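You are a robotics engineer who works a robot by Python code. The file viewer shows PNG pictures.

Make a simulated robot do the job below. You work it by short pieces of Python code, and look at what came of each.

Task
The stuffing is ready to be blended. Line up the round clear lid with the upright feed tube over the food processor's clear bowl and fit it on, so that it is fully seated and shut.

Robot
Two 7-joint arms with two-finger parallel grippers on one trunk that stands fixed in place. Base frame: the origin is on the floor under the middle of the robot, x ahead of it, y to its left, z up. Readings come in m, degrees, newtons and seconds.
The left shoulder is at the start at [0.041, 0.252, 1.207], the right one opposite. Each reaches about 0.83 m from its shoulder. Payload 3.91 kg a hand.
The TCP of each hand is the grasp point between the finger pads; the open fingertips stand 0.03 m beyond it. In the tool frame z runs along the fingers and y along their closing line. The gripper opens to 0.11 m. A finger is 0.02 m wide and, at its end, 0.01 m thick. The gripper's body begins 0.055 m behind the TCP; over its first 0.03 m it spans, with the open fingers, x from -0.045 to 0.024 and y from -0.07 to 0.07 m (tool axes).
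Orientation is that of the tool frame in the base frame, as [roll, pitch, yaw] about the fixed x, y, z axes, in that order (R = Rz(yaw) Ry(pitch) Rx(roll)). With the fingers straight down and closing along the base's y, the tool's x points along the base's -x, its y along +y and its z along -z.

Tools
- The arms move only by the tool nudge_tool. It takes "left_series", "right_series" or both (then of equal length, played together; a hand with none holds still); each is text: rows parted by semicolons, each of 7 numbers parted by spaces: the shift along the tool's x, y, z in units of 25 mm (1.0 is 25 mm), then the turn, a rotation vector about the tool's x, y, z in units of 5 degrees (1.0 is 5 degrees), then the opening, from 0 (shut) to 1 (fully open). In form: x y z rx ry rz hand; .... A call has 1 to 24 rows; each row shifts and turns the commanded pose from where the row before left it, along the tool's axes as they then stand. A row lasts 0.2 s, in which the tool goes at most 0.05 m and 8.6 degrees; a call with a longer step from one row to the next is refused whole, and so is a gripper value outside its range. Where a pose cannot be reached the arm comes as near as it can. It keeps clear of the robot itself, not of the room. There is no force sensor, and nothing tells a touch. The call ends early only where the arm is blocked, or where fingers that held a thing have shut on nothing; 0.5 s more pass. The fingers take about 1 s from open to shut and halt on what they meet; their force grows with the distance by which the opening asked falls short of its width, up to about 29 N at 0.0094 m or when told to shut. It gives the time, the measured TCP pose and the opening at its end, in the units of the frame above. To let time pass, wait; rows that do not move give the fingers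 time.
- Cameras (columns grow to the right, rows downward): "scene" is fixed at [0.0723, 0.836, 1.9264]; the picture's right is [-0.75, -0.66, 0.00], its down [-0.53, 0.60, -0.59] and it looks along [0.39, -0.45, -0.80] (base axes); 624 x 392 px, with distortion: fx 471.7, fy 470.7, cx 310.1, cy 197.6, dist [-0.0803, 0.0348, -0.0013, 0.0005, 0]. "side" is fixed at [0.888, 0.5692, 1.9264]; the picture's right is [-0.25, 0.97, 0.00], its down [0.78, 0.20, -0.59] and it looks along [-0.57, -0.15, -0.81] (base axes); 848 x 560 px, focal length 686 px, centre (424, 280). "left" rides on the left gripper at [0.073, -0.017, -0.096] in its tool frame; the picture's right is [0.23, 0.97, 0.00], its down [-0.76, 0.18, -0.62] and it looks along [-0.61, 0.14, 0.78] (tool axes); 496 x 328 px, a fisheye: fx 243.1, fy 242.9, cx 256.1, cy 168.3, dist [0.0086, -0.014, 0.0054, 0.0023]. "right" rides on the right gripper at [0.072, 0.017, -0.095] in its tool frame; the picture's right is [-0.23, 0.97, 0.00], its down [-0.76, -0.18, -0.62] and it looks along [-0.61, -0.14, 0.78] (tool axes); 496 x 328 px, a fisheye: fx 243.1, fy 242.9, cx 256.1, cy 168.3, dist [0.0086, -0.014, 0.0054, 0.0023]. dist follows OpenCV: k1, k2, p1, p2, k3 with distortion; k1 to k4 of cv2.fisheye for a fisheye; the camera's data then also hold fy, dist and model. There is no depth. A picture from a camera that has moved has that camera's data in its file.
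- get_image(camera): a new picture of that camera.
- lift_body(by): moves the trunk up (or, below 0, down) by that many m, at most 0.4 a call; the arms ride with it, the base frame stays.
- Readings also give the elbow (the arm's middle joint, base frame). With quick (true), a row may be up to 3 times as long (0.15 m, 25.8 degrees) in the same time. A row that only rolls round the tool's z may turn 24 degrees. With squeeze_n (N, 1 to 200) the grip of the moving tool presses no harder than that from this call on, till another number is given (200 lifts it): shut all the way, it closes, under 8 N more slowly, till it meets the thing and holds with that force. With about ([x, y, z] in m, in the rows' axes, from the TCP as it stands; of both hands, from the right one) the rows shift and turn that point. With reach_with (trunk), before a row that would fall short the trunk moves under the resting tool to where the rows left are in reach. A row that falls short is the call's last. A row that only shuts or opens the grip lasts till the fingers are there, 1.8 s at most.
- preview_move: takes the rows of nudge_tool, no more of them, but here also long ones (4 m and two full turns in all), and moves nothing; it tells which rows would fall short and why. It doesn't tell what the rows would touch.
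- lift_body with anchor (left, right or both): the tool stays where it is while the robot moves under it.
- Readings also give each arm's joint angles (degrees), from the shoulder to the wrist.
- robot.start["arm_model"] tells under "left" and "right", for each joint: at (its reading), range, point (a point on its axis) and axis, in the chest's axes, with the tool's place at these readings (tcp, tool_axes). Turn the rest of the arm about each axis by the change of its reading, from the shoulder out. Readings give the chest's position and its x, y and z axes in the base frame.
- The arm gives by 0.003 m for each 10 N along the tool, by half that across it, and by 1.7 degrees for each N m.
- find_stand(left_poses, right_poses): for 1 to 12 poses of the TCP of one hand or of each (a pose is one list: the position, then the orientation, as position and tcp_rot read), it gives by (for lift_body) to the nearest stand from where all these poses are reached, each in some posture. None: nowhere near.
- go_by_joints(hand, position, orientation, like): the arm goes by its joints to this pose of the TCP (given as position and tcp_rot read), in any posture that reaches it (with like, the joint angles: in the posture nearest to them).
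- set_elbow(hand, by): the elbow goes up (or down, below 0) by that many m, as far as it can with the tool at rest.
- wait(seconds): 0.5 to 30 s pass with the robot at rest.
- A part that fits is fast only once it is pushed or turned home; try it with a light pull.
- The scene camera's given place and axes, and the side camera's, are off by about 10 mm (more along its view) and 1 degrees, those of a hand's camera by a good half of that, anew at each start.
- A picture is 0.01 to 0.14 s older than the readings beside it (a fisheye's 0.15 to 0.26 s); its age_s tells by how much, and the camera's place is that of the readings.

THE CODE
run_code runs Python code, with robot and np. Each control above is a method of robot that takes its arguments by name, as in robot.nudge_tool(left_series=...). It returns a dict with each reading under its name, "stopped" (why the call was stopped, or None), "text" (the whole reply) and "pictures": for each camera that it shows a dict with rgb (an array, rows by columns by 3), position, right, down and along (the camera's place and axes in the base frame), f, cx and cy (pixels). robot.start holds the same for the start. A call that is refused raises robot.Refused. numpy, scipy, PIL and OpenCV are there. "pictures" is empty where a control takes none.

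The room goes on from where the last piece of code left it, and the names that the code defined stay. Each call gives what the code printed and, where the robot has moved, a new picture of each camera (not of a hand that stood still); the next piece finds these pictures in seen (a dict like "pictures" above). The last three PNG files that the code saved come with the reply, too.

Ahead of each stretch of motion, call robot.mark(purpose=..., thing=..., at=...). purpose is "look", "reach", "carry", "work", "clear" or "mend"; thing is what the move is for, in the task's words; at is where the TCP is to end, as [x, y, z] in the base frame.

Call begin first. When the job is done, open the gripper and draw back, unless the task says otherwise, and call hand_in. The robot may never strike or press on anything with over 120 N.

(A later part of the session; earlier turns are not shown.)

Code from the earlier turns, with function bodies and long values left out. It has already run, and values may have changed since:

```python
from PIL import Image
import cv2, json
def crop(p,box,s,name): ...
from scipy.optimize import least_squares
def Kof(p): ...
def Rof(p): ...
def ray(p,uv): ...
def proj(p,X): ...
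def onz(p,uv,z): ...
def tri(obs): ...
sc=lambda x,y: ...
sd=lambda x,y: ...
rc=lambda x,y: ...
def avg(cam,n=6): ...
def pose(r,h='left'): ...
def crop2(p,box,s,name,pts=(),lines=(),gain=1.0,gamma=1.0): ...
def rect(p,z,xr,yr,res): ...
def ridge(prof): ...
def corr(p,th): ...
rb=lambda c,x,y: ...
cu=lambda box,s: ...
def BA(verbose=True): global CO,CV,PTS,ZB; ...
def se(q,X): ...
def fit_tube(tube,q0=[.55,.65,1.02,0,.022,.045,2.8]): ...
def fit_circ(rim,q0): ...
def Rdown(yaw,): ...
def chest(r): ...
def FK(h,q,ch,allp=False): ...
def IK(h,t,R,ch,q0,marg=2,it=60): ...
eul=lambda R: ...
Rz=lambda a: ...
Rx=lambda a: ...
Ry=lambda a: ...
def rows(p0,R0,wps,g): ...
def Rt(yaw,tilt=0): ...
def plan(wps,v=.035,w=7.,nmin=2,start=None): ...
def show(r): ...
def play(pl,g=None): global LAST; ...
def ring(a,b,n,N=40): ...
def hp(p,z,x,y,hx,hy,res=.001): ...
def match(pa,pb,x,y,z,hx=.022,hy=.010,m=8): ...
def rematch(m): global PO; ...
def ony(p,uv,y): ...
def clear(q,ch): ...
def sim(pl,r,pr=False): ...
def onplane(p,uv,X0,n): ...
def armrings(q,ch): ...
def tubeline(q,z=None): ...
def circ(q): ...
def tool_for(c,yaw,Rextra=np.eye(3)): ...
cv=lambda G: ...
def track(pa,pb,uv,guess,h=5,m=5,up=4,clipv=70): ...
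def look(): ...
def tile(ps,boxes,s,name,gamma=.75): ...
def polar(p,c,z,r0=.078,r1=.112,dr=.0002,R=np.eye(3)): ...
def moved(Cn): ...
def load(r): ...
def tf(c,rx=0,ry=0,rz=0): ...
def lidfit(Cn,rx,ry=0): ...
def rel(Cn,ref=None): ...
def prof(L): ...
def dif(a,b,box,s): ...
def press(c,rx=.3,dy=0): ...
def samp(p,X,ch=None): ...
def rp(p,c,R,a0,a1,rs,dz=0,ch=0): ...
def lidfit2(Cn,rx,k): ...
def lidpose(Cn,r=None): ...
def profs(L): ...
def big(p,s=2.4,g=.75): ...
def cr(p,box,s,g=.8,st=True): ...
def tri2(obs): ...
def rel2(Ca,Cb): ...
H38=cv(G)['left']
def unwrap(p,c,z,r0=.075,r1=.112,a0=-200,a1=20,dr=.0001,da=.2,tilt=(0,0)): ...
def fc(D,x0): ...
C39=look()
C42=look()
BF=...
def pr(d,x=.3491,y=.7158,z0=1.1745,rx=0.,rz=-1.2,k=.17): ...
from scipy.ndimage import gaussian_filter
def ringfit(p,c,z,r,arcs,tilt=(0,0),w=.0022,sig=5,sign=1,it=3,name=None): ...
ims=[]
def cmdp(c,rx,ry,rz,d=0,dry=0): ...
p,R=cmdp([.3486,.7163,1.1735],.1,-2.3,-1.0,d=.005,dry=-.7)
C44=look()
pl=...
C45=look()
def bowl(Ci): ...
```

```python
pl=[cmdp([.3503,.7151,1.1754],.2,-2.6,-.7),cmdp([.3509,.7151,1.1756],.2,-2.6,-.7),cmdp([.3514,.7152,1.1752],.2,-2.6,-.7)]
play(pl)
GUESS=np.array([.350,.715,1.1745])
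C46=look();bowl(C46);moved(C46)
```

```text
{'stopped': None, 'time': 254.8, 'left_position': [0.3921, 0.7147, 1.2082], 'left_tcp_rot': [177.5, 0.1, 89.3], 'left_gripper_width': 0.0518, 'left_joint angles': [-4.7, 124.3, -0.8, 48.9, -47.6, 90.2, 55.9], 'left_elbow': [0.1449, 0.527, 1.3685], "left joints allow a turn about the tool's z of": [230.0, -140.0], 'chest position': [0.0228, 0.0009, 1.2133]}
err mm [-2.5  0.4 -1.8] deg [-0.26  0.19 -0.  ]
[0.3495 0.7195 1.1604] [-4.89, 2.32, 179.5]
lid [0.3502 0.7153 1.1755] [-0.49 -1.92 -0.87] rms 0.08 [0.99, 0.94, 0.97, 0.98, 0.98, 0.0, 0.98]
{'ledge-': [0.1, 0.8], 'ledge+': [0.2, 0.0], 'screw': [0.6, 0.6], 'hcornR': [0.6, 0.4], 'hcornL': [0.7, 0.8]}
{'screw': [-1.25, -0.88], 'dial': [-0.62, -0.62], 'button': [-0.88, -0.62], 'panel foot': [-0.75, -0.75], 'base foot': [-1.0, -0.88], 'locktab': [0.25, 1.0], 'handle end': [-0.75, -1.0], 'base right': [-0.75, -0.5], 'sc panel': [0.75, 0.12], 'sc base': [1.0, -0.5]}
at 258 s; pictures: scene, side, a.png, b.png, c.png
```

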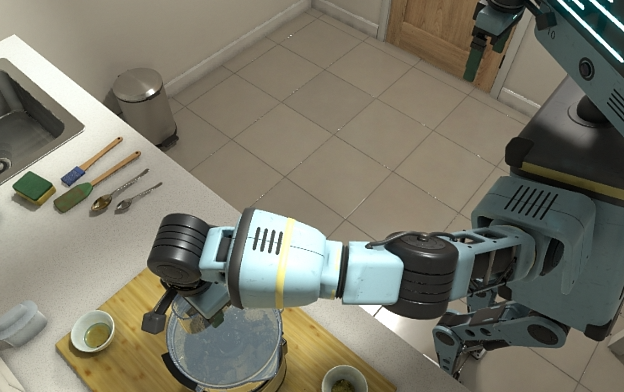

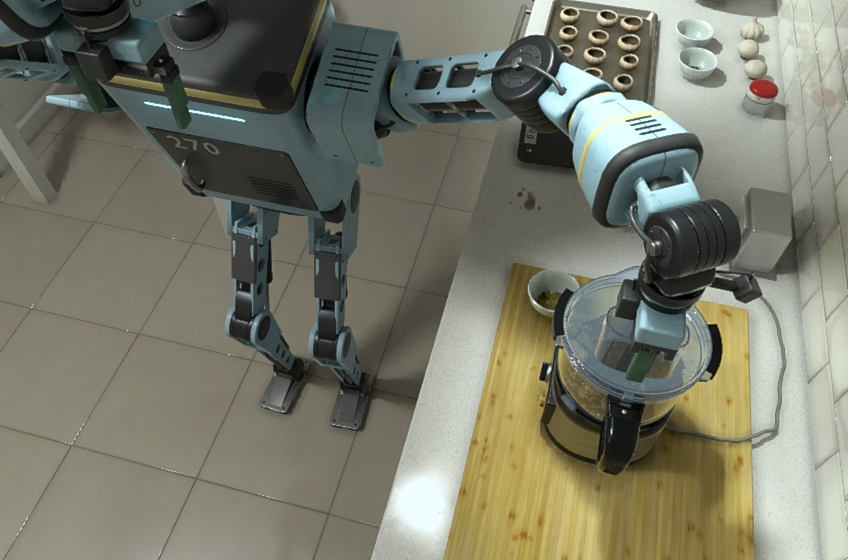

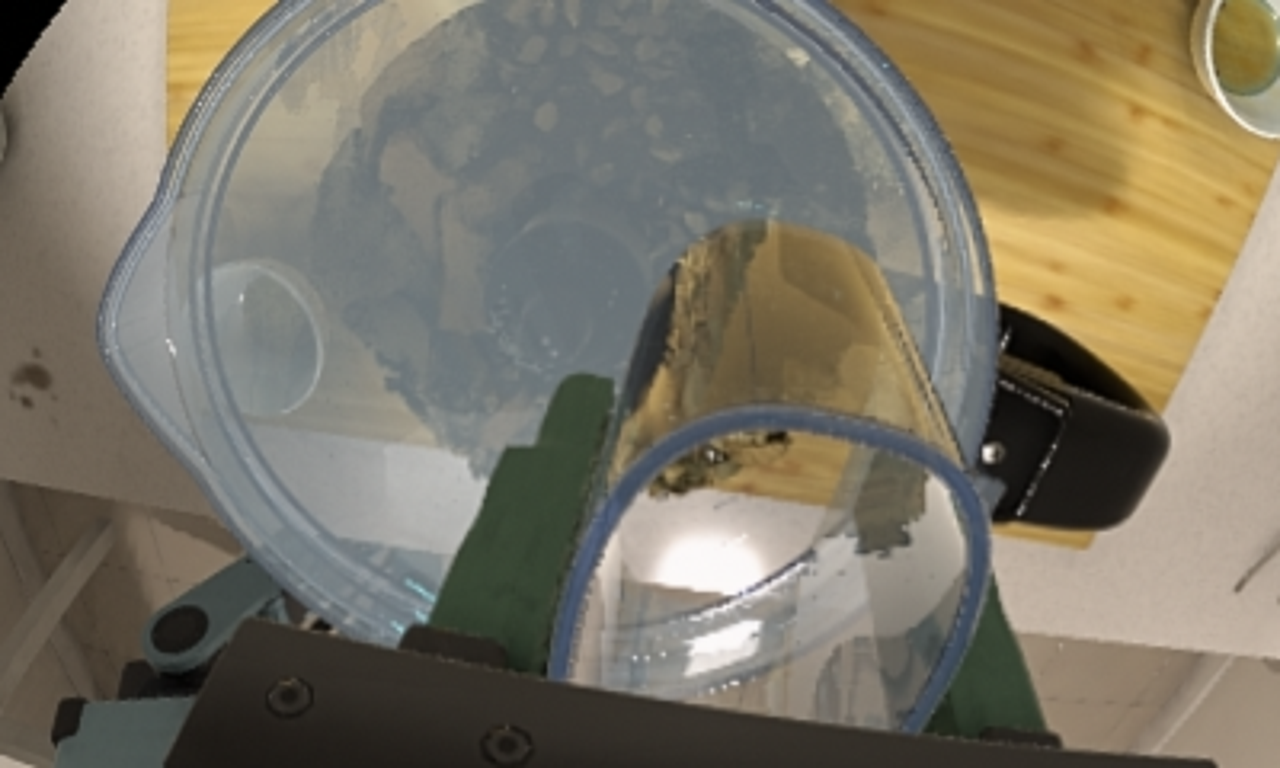

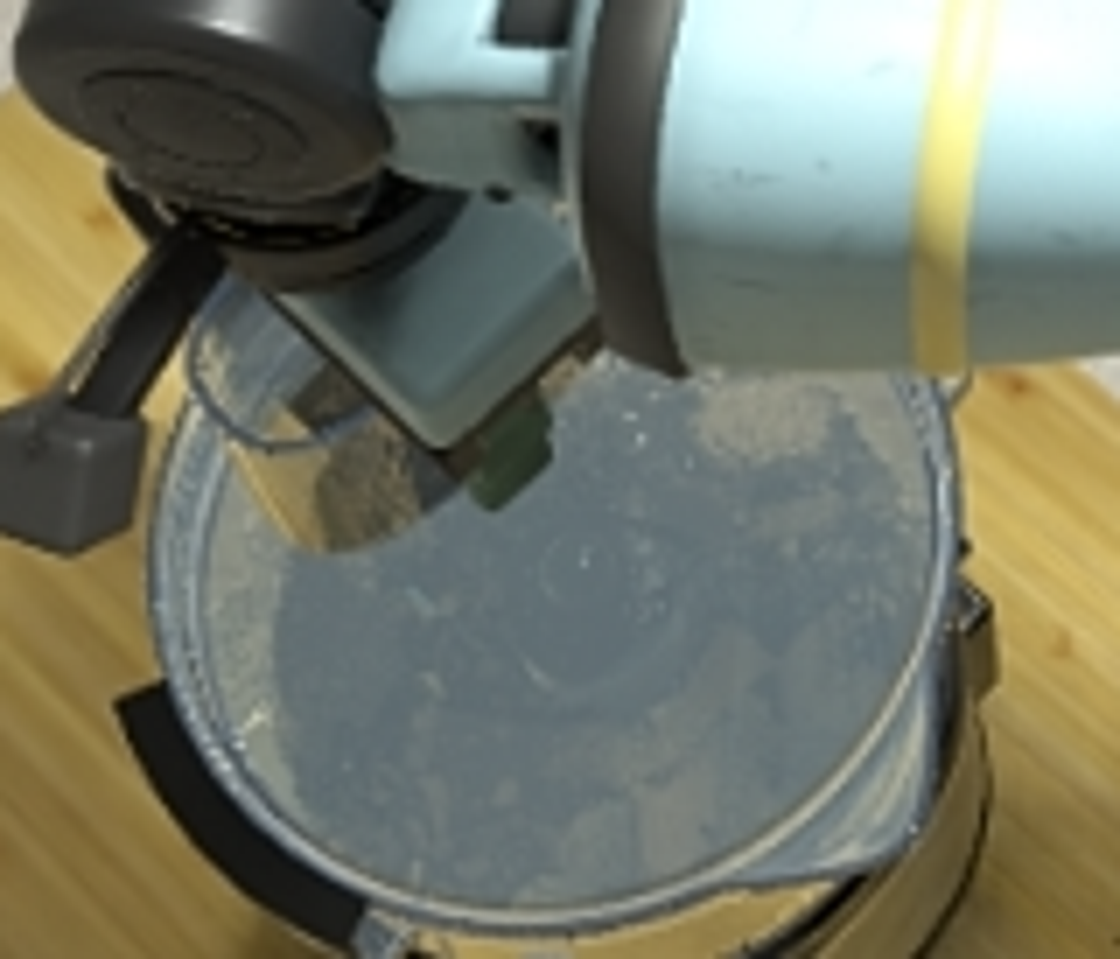

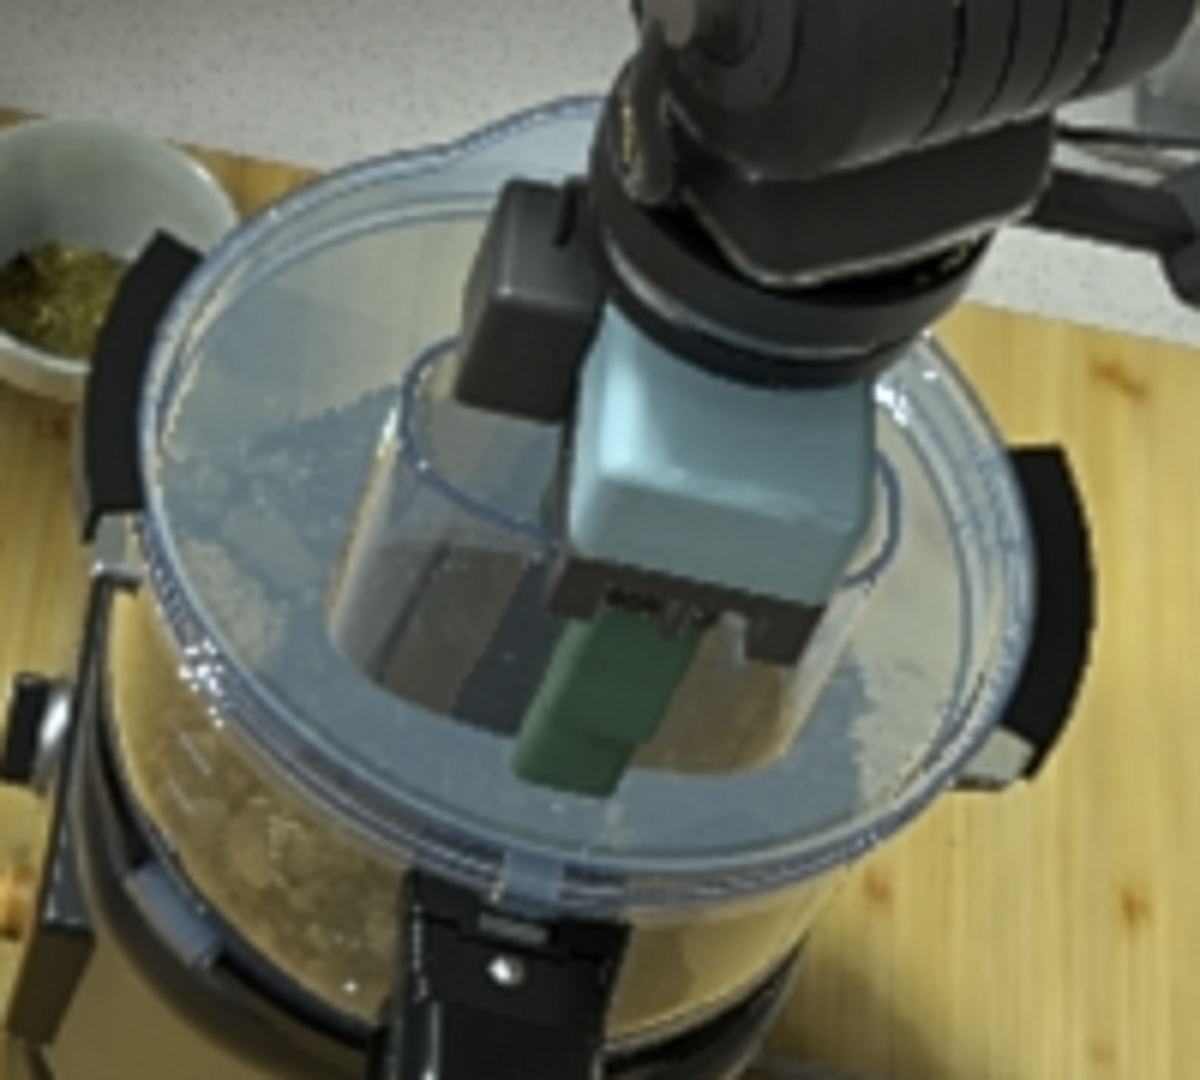

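```python
pl=[cmdp([.3515,.7155,1.1742],.25,-2.5,-.6),cmdp([.3517,.7158,1.1730],.25,-2.2,-.6),cmdp([.3518,.7160,1.1718],.25,-1.8,-.6),cmdp([.3518,.7161,1.1706],.25,-1.4,-.6)]
play(pl)
GUESS=np.array([.350,.715,1.173])
C47=look();bowl(C47)
```

```text
{'stopped': None, 'time': 259.1, 'left_position': [0.3942, 0.7136, 1.2058], 'left_tcp_rot': [179.2, -0.7, 89.4], 'left_gripper_width': 0.0518, 'left_joint angles': [-6.6, 125.0, -0.7, 48.4, -47.7, 90.4, 56.0], 'left_elbow': [0.1497, 0.5256, 1.3686], "left joints allow a turn about the tool's z of": [230.0, -140.0], 'chest position': [0.0215, -0.0015, 1.2151]}
err mm [-1.5 -1.7  1.3] deg [0.5  0.68 0.  ]
[0.3502 0.7189 1.1594] [-5.7, 0.62, 179.59]
lid [0.3502 0.7147 1.1729] [ 0.48 -0.33 -0.9 ] rms 0.09 [0.99, 0.95, 0.97, 0.98, 0.99, 0.63, 0.98]
{'ledge-': [-0.1, 0.8], 'ledge+': [0.2, 0.0], 'screw': [0.7, 0.7], 'hcornR': [0.6, 0.5], 'hcornL': [1.0, 0.9]}
at 260 s; pictures: scene, left, side, a.png, b.png, c.png
```

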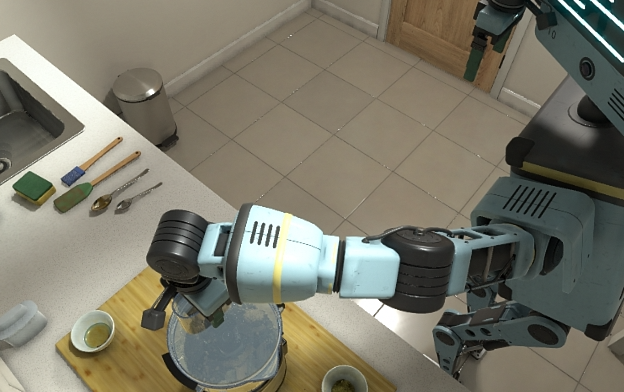

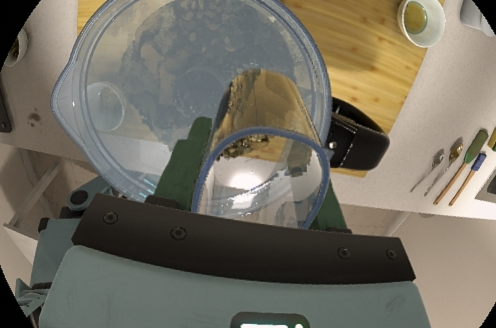

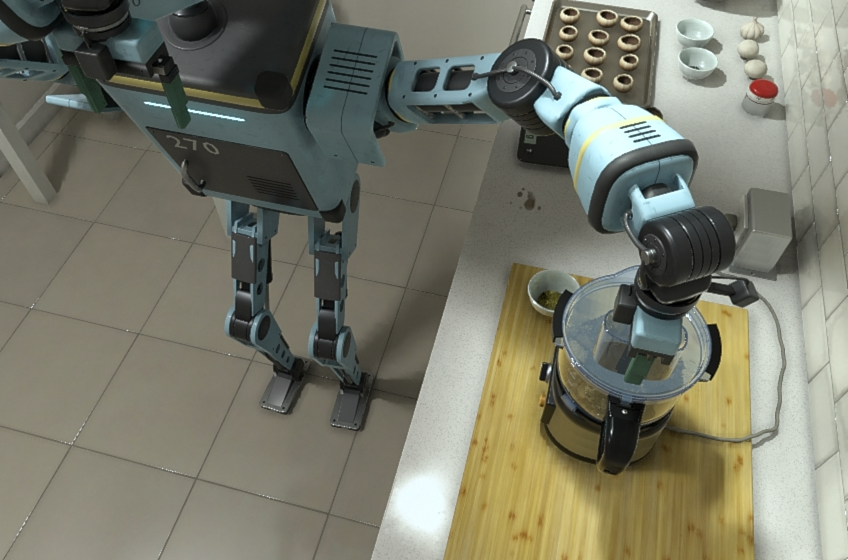

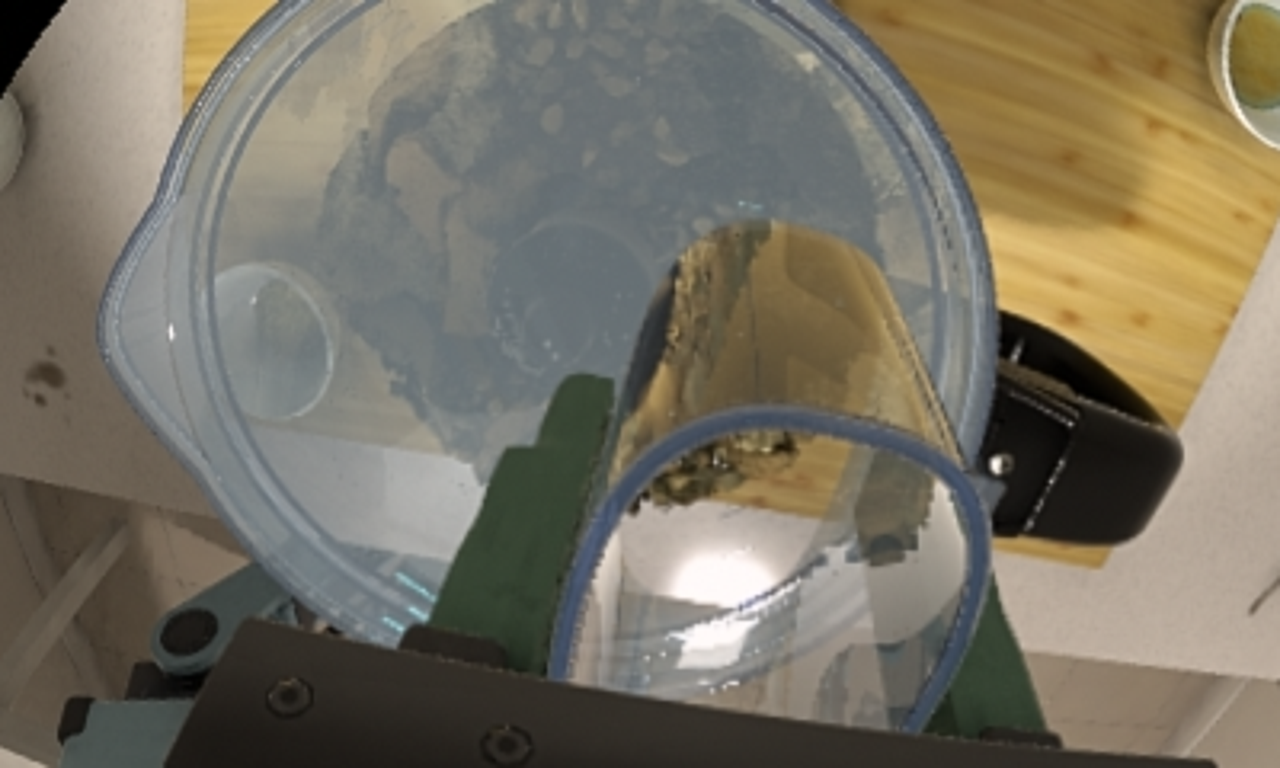

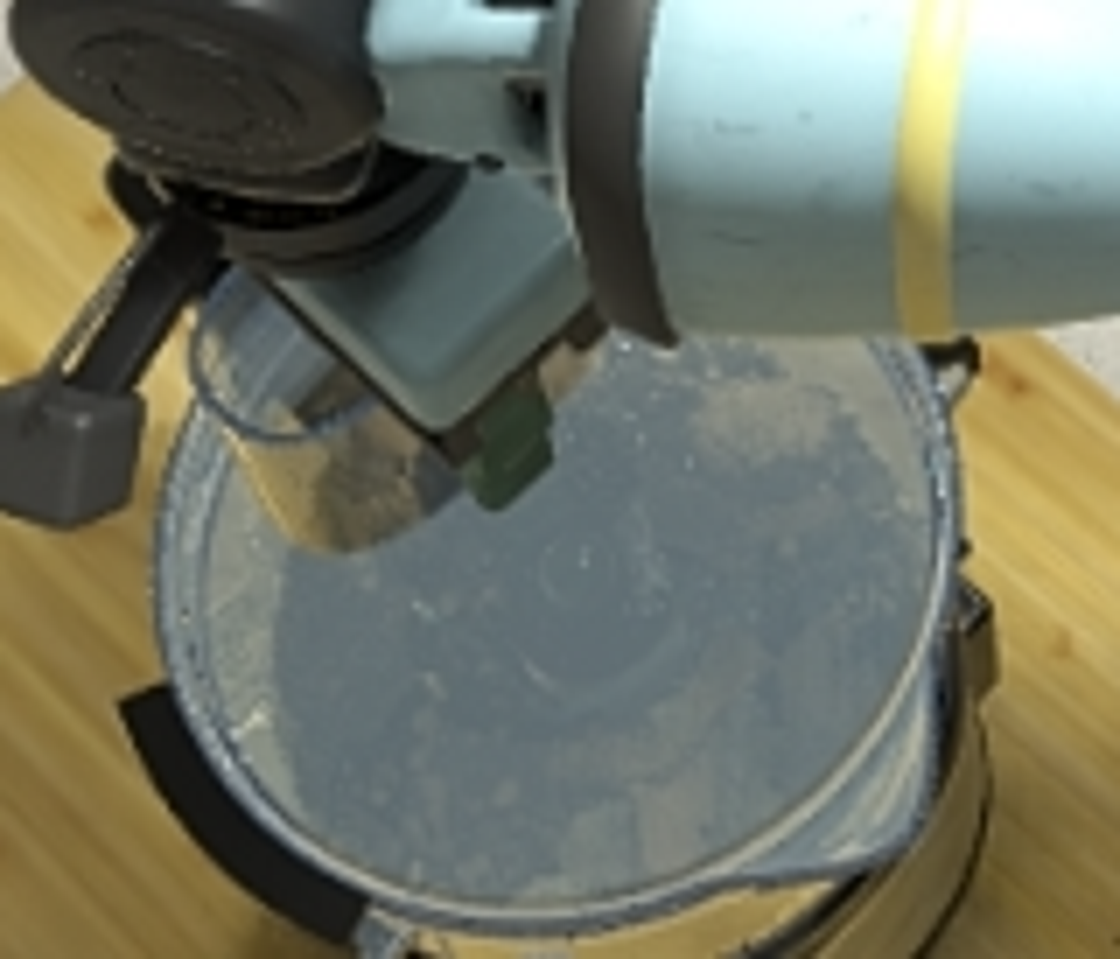

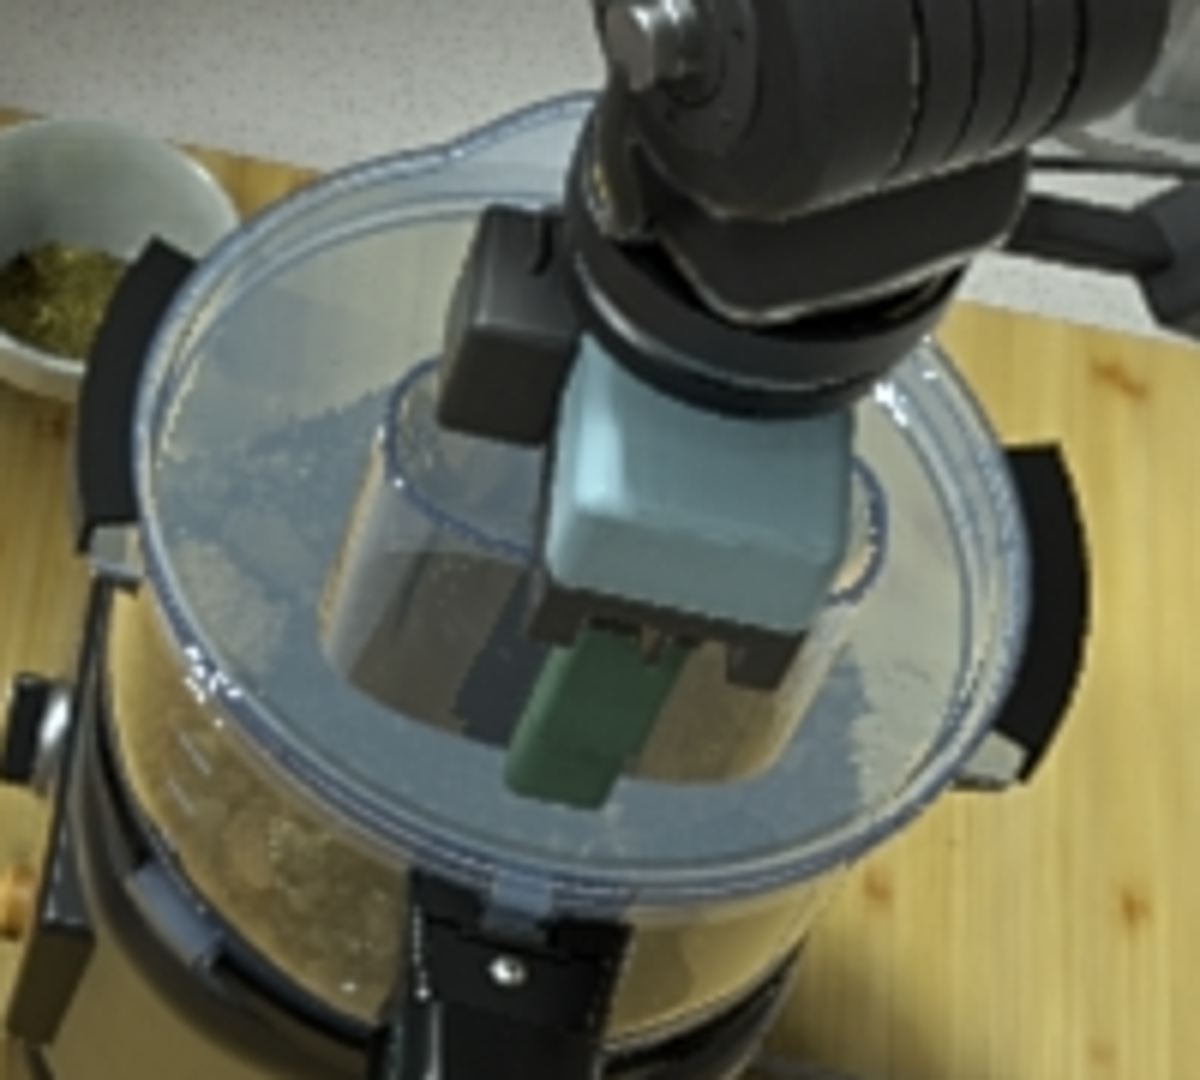

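```python
pl=[cmdp([.3515,.7161,1.172],.7,-1.0,-.6),cmdp([.3512,.7161,1.1733],1.2,-.6,-.6),cmdp([.3512,.7164,1.1735],1.2,-.5,-.6)]
play(pl)
C48=look();bowl(C48)
```

```text
{'stopped': None, 'time': 260.8, 'left_position': [0.3949, 0.7137, 1.2056], 'left_tcp_rot': [179.7, -0.8, 89.5], 'left_gripper_width': 0.0518, 'left_joint angles': [-6.8, 125.2, -0.8, 48.3, -47.7, 90.5, 56.2], 'left_elbow': [0.149, 0.526, 1.3696], "left joints allow a turn about the tool's z of": [230.0, -140.0], 'chest position': [0.0218, -0.0012, 1.2151]}
err mm [-0.7 -1.3 -1. ] deg [-0.35  0.28  0.1 ]
[0.3505 0.719  1.1596] [-5.8, 0.12, 179.7]
lid [0.3502 0.7147 1.1731] [ 0.43 -0.04 -0.65] rms 0.1 [0.99, 0.94, 0.99, 0.98, 0.98, 0.68, 0.98]
{'ledge-': [-0.1, 0.8], 'ledge+': [0.3, 0.0], 'screw': [0.7, 0.8], 'hcornR': [0.6, 0.6], 'hcornL': [0.9, 1.1]}
at 261 s; pictures: scene, side, a.png, b.png, c.png
```

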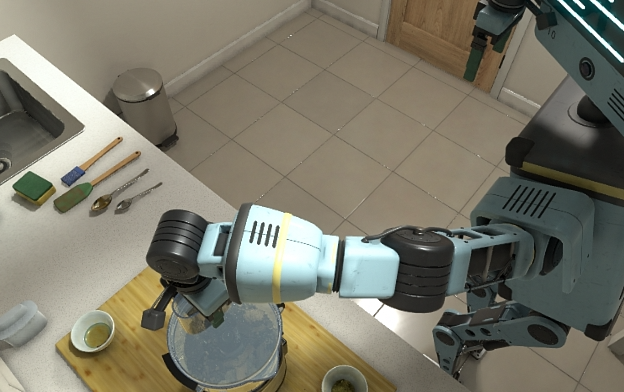

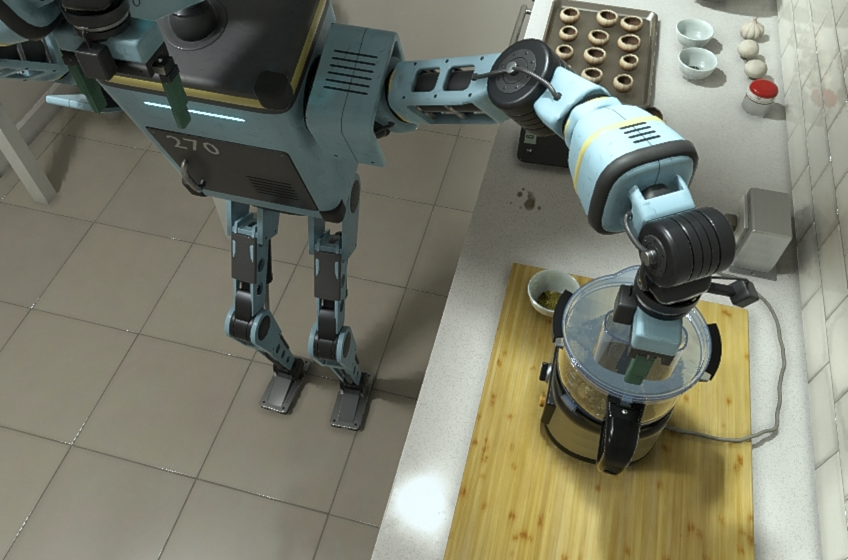

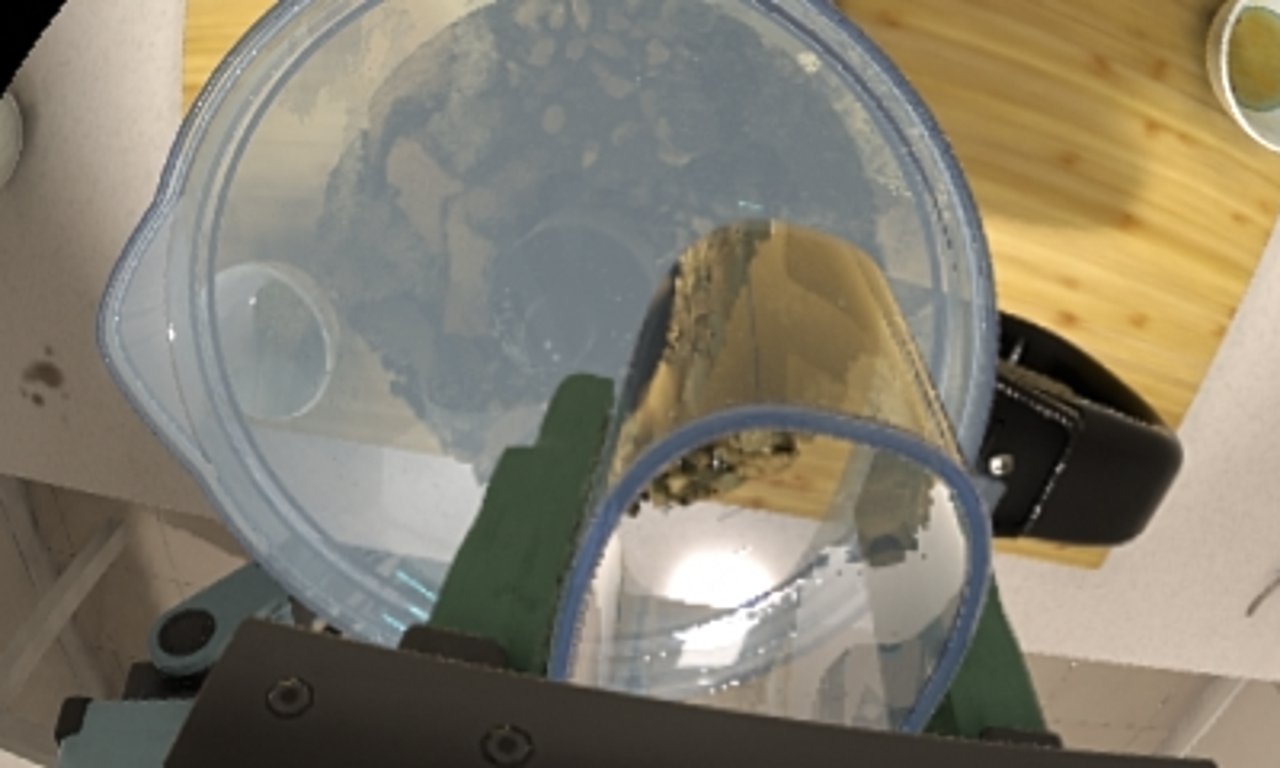

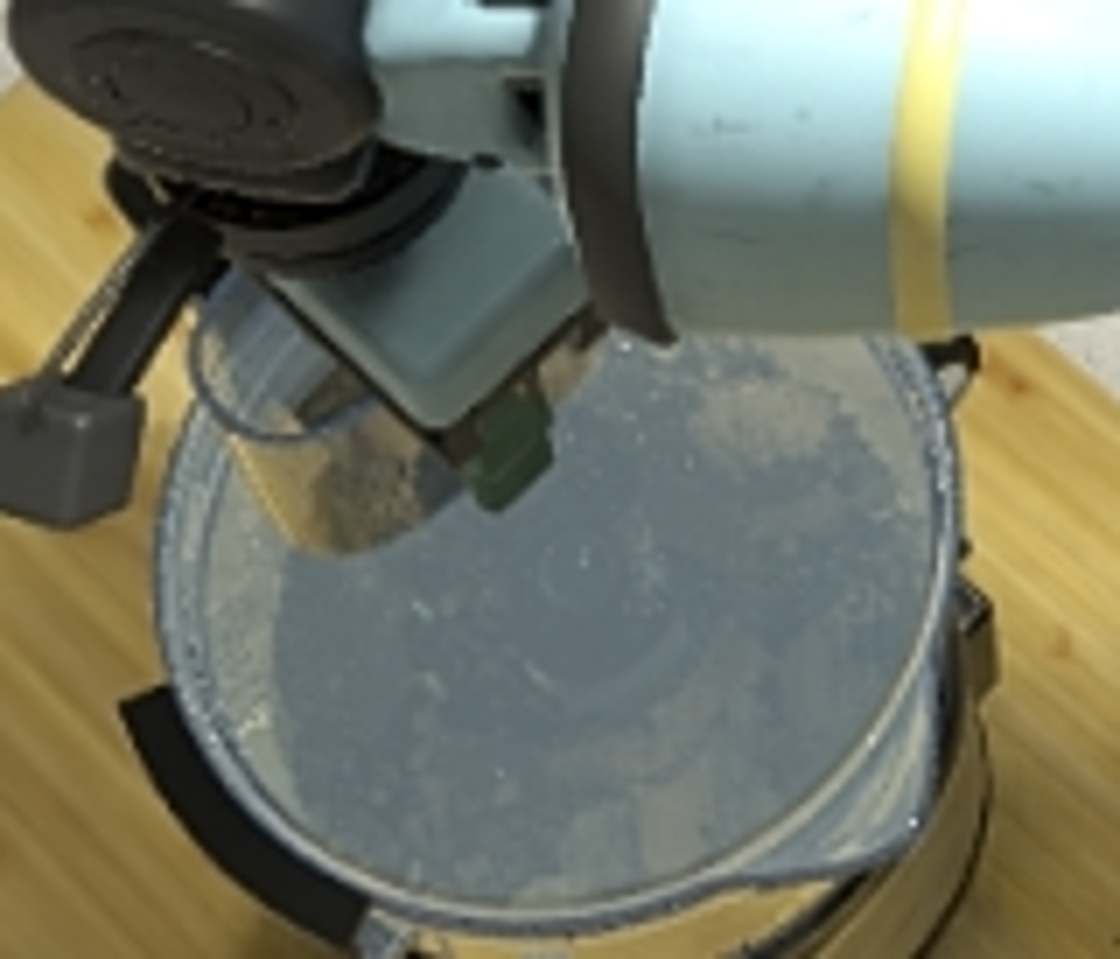

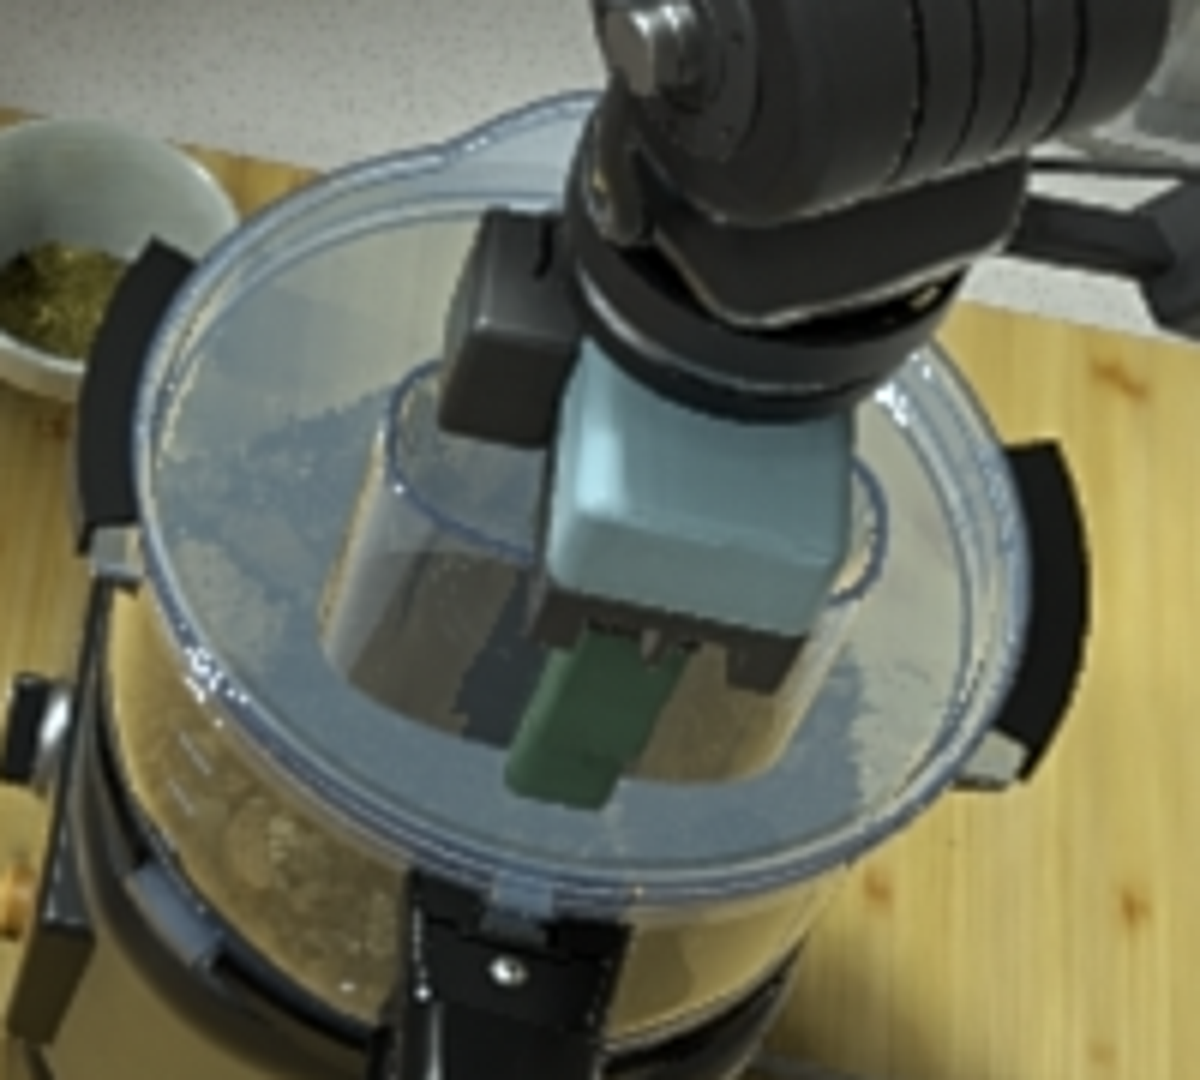

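```python
pl=[cmdp([.3512,.7169,1.1738],1.5,-.5,-.6),cmdp([.3512,.7175,1.1739],1.7,-.5,-.6)]
play(pl)
C49=look();bowl(C49);moved(C49)
```

```text
{'stopped': None, 'time': 261.5, 'left_position': [0.3933, 0.7119, 1.2048], 'left_tcp_rot': [179.5, -1.2, 89.6], 'left_gripper_width': 0.0518, 'left_joint angles': [-6.1, 125.2, -1.2, 49.1, -48.0, 90.0, 56.8], 'left_elbow': [0.1467, 0.5243, 1.368], "left joints allow a turn about the tool's z of": [230.0, -140.0], 'chest position': [0.0215, -0.0012, 1.2151]}
err mm [-2.3 -4.  -2.2] deg [-0.45  0.08  0.2 ]
[0.3491 0.7175 1.1587] [-6.2, 0.32, 179.79]
lid [0.35   0.7146 1.1733] [ 0.96 -0.06 -0.56] rms 0.11 [0.99, 0.94, 0.97, 0.98, 0.99, 0.68, 0.98]
{'ledge-': [-0.1, 0.8], 'ledge+': [0.3, 0.0], 'screw': [0.8, 0.8], 'hcornR': [0.8, 0.7], 'hcornL': [0.9, 1.0]}
{'screw': [-1.12, -0.75], 'dial': [-0.62, -0.62], 'button': [-0.88, -0.62], 'panel foot': [-0.62, -0.88], 'base foot': [-1.0, -0.88], 'locktab': [0.25, 1.0], 'handle end': [-0.5, -0.75], 'base right': [-0.88, -0.38], 'sc panel': [0.75, 0.12], 'sc base': [1.12, -0.88]}
at 261 s; pictures: scene, side, a.png, b.png, c.png
```

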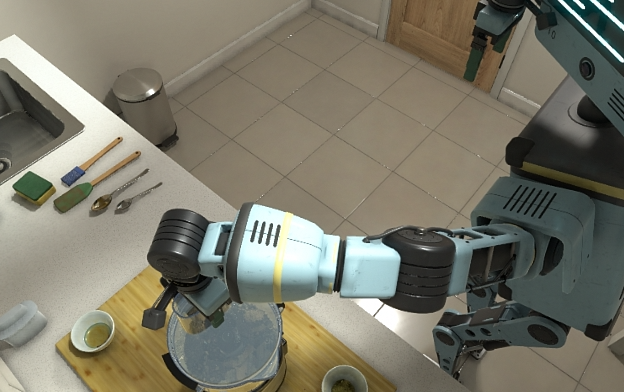

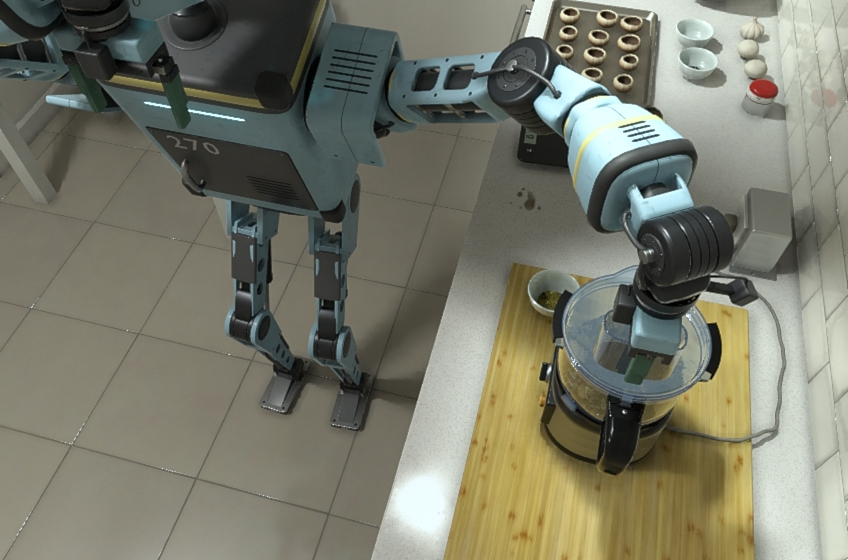

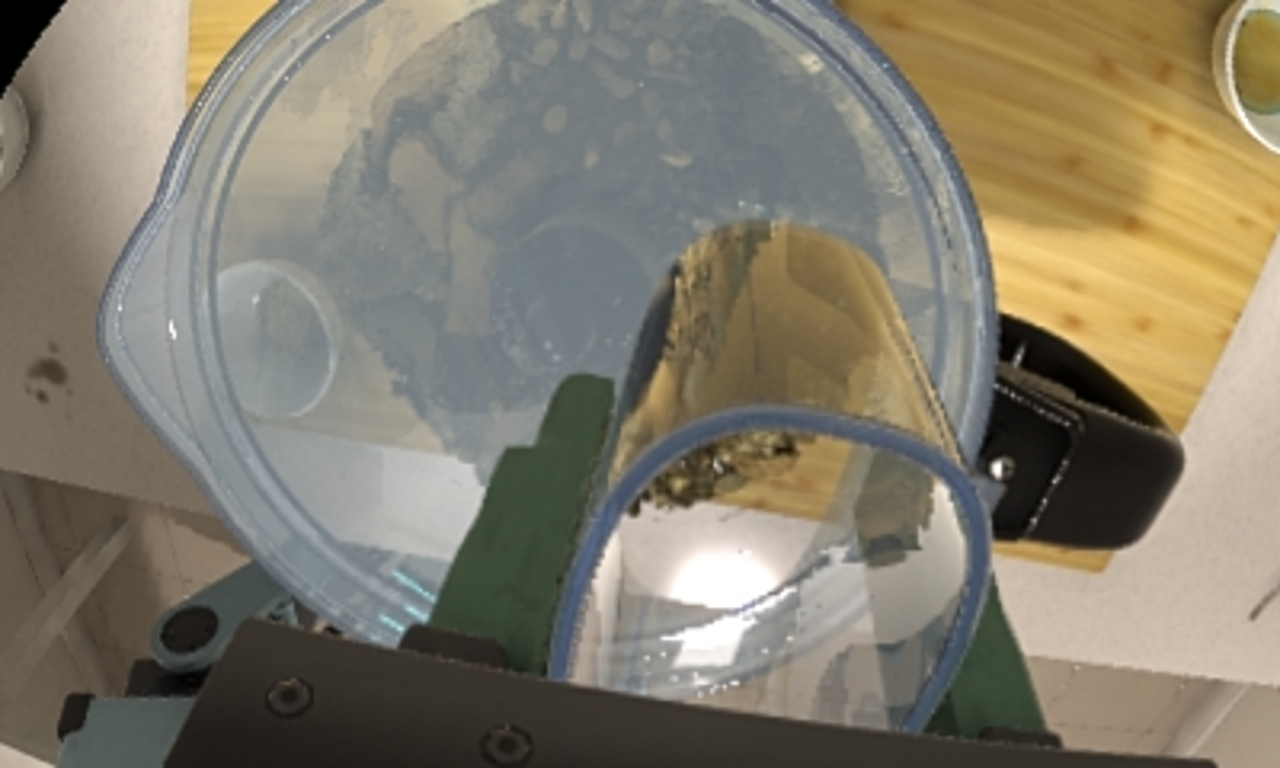

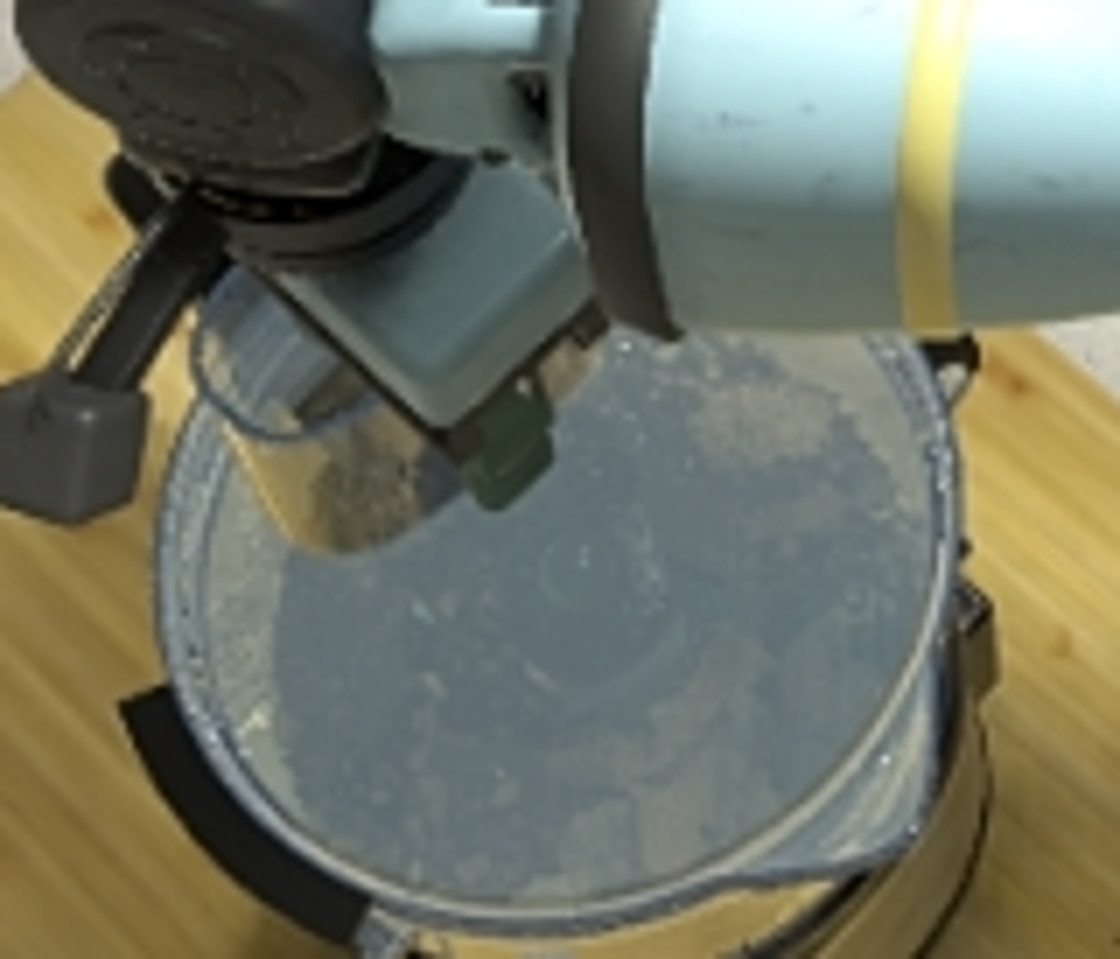

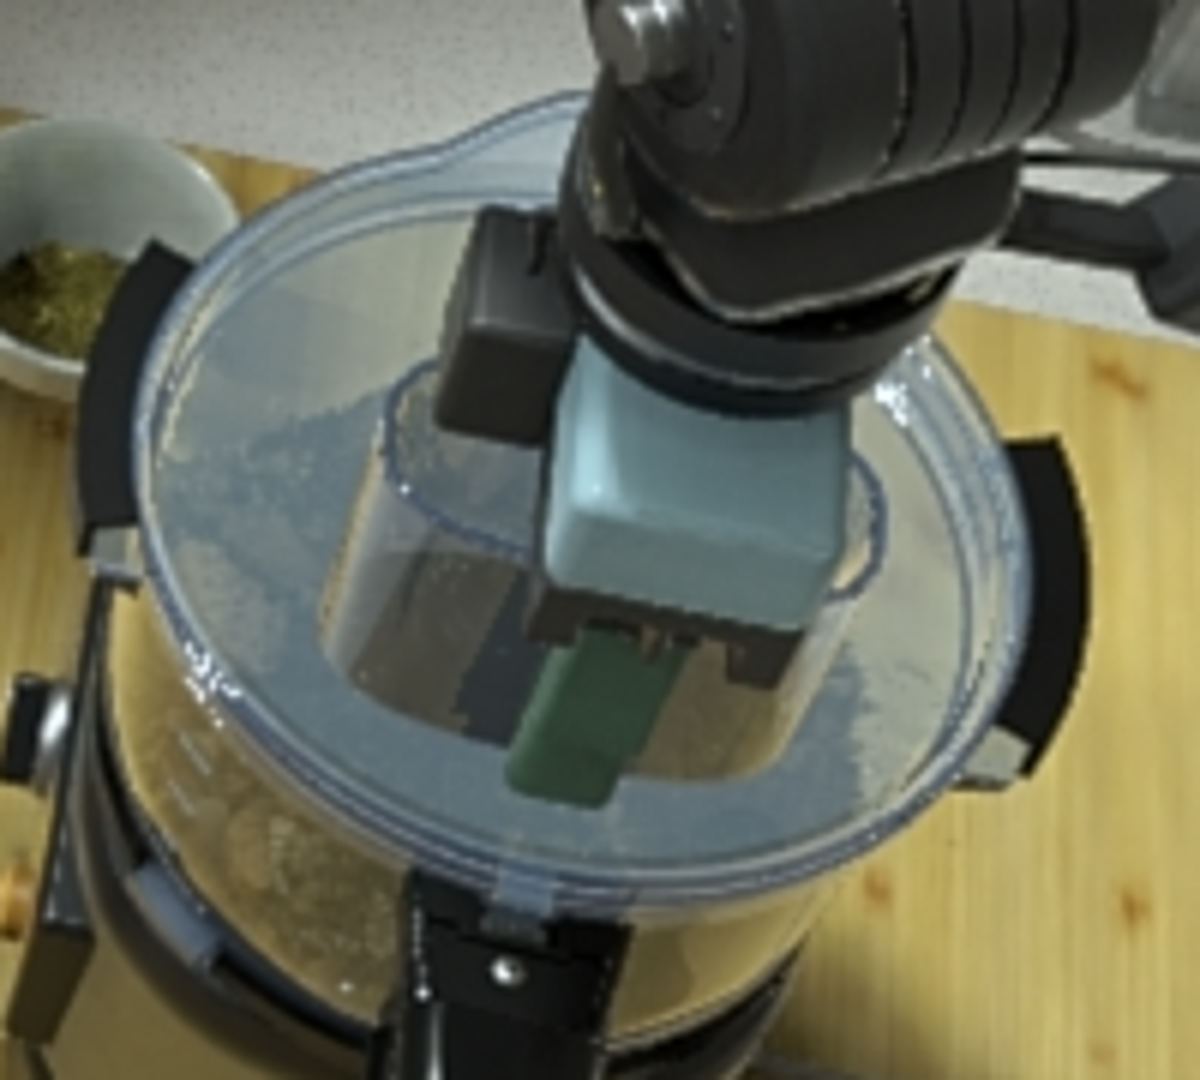

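```python
pl=[cmdp([.3512,.7181,1.1738],1.6,-.5,-.6),cmdp([.3512,.7187,1.1737],1.5,-.5,-.6)]
play(pl)
C50=look();bowl(C50);moved(C50)
```

```text
{'stopped': None, 'time': 262.3, 'left_position': [0.3938, 0.7143, 1.2044], 'left_tcp_rot': [179.8, -0.7, 89.7], 'left_gripper_width': 0.0518, 'left_joint angles': [-7.4, 125.3, -0.6, 47.6, -47.4, 90.8, 55.9], 'left_elbow': [0.1521, 0.5233, 1.3661], "left joints allow a turn about the tool's z of": [230.0, -140.0], 'chest position': [0.022, -0.0011, 1.2151]}
err mm [-1.8 -2.9 -2.4] deg [-0.75  0.38  0.3 ]
[0.3493 0.7194 1.1585] [-5.7, 0.02, 179.9]
lid [0.35   0.7156 1.1732] [ 0.5   0.12 -0.67] rms 0.1 [0.99, 0.95, 0.99, 0.98, 0.98, 0.73, 0.98]
{'ledge-': [0.7, 0.5], 'ledge+': [0.8, 0.4], 'screw': [1.0, 0.8], 'hcornR': [1.2, 0.7], 'hcornL': [1.1, 0.7]}
{'screw': [-0.88, -0.75], 'dial': [-0.62, -0.5], 'button': [-0.75, -0.62], 'panel foot': [-0.62, -0.75], 'base foot': [-1.0, -0.88], 'locktab': [-0.88, -1.0], 'handle end': [-0.62, -1.0], 'base right': [-0.88, -0.38], 'sc panel': [0.62, 0.12], 'sc base': [1.12, -0.88]}
at 266 s; pictures: scene, side, a.png, b.png, c.png
```

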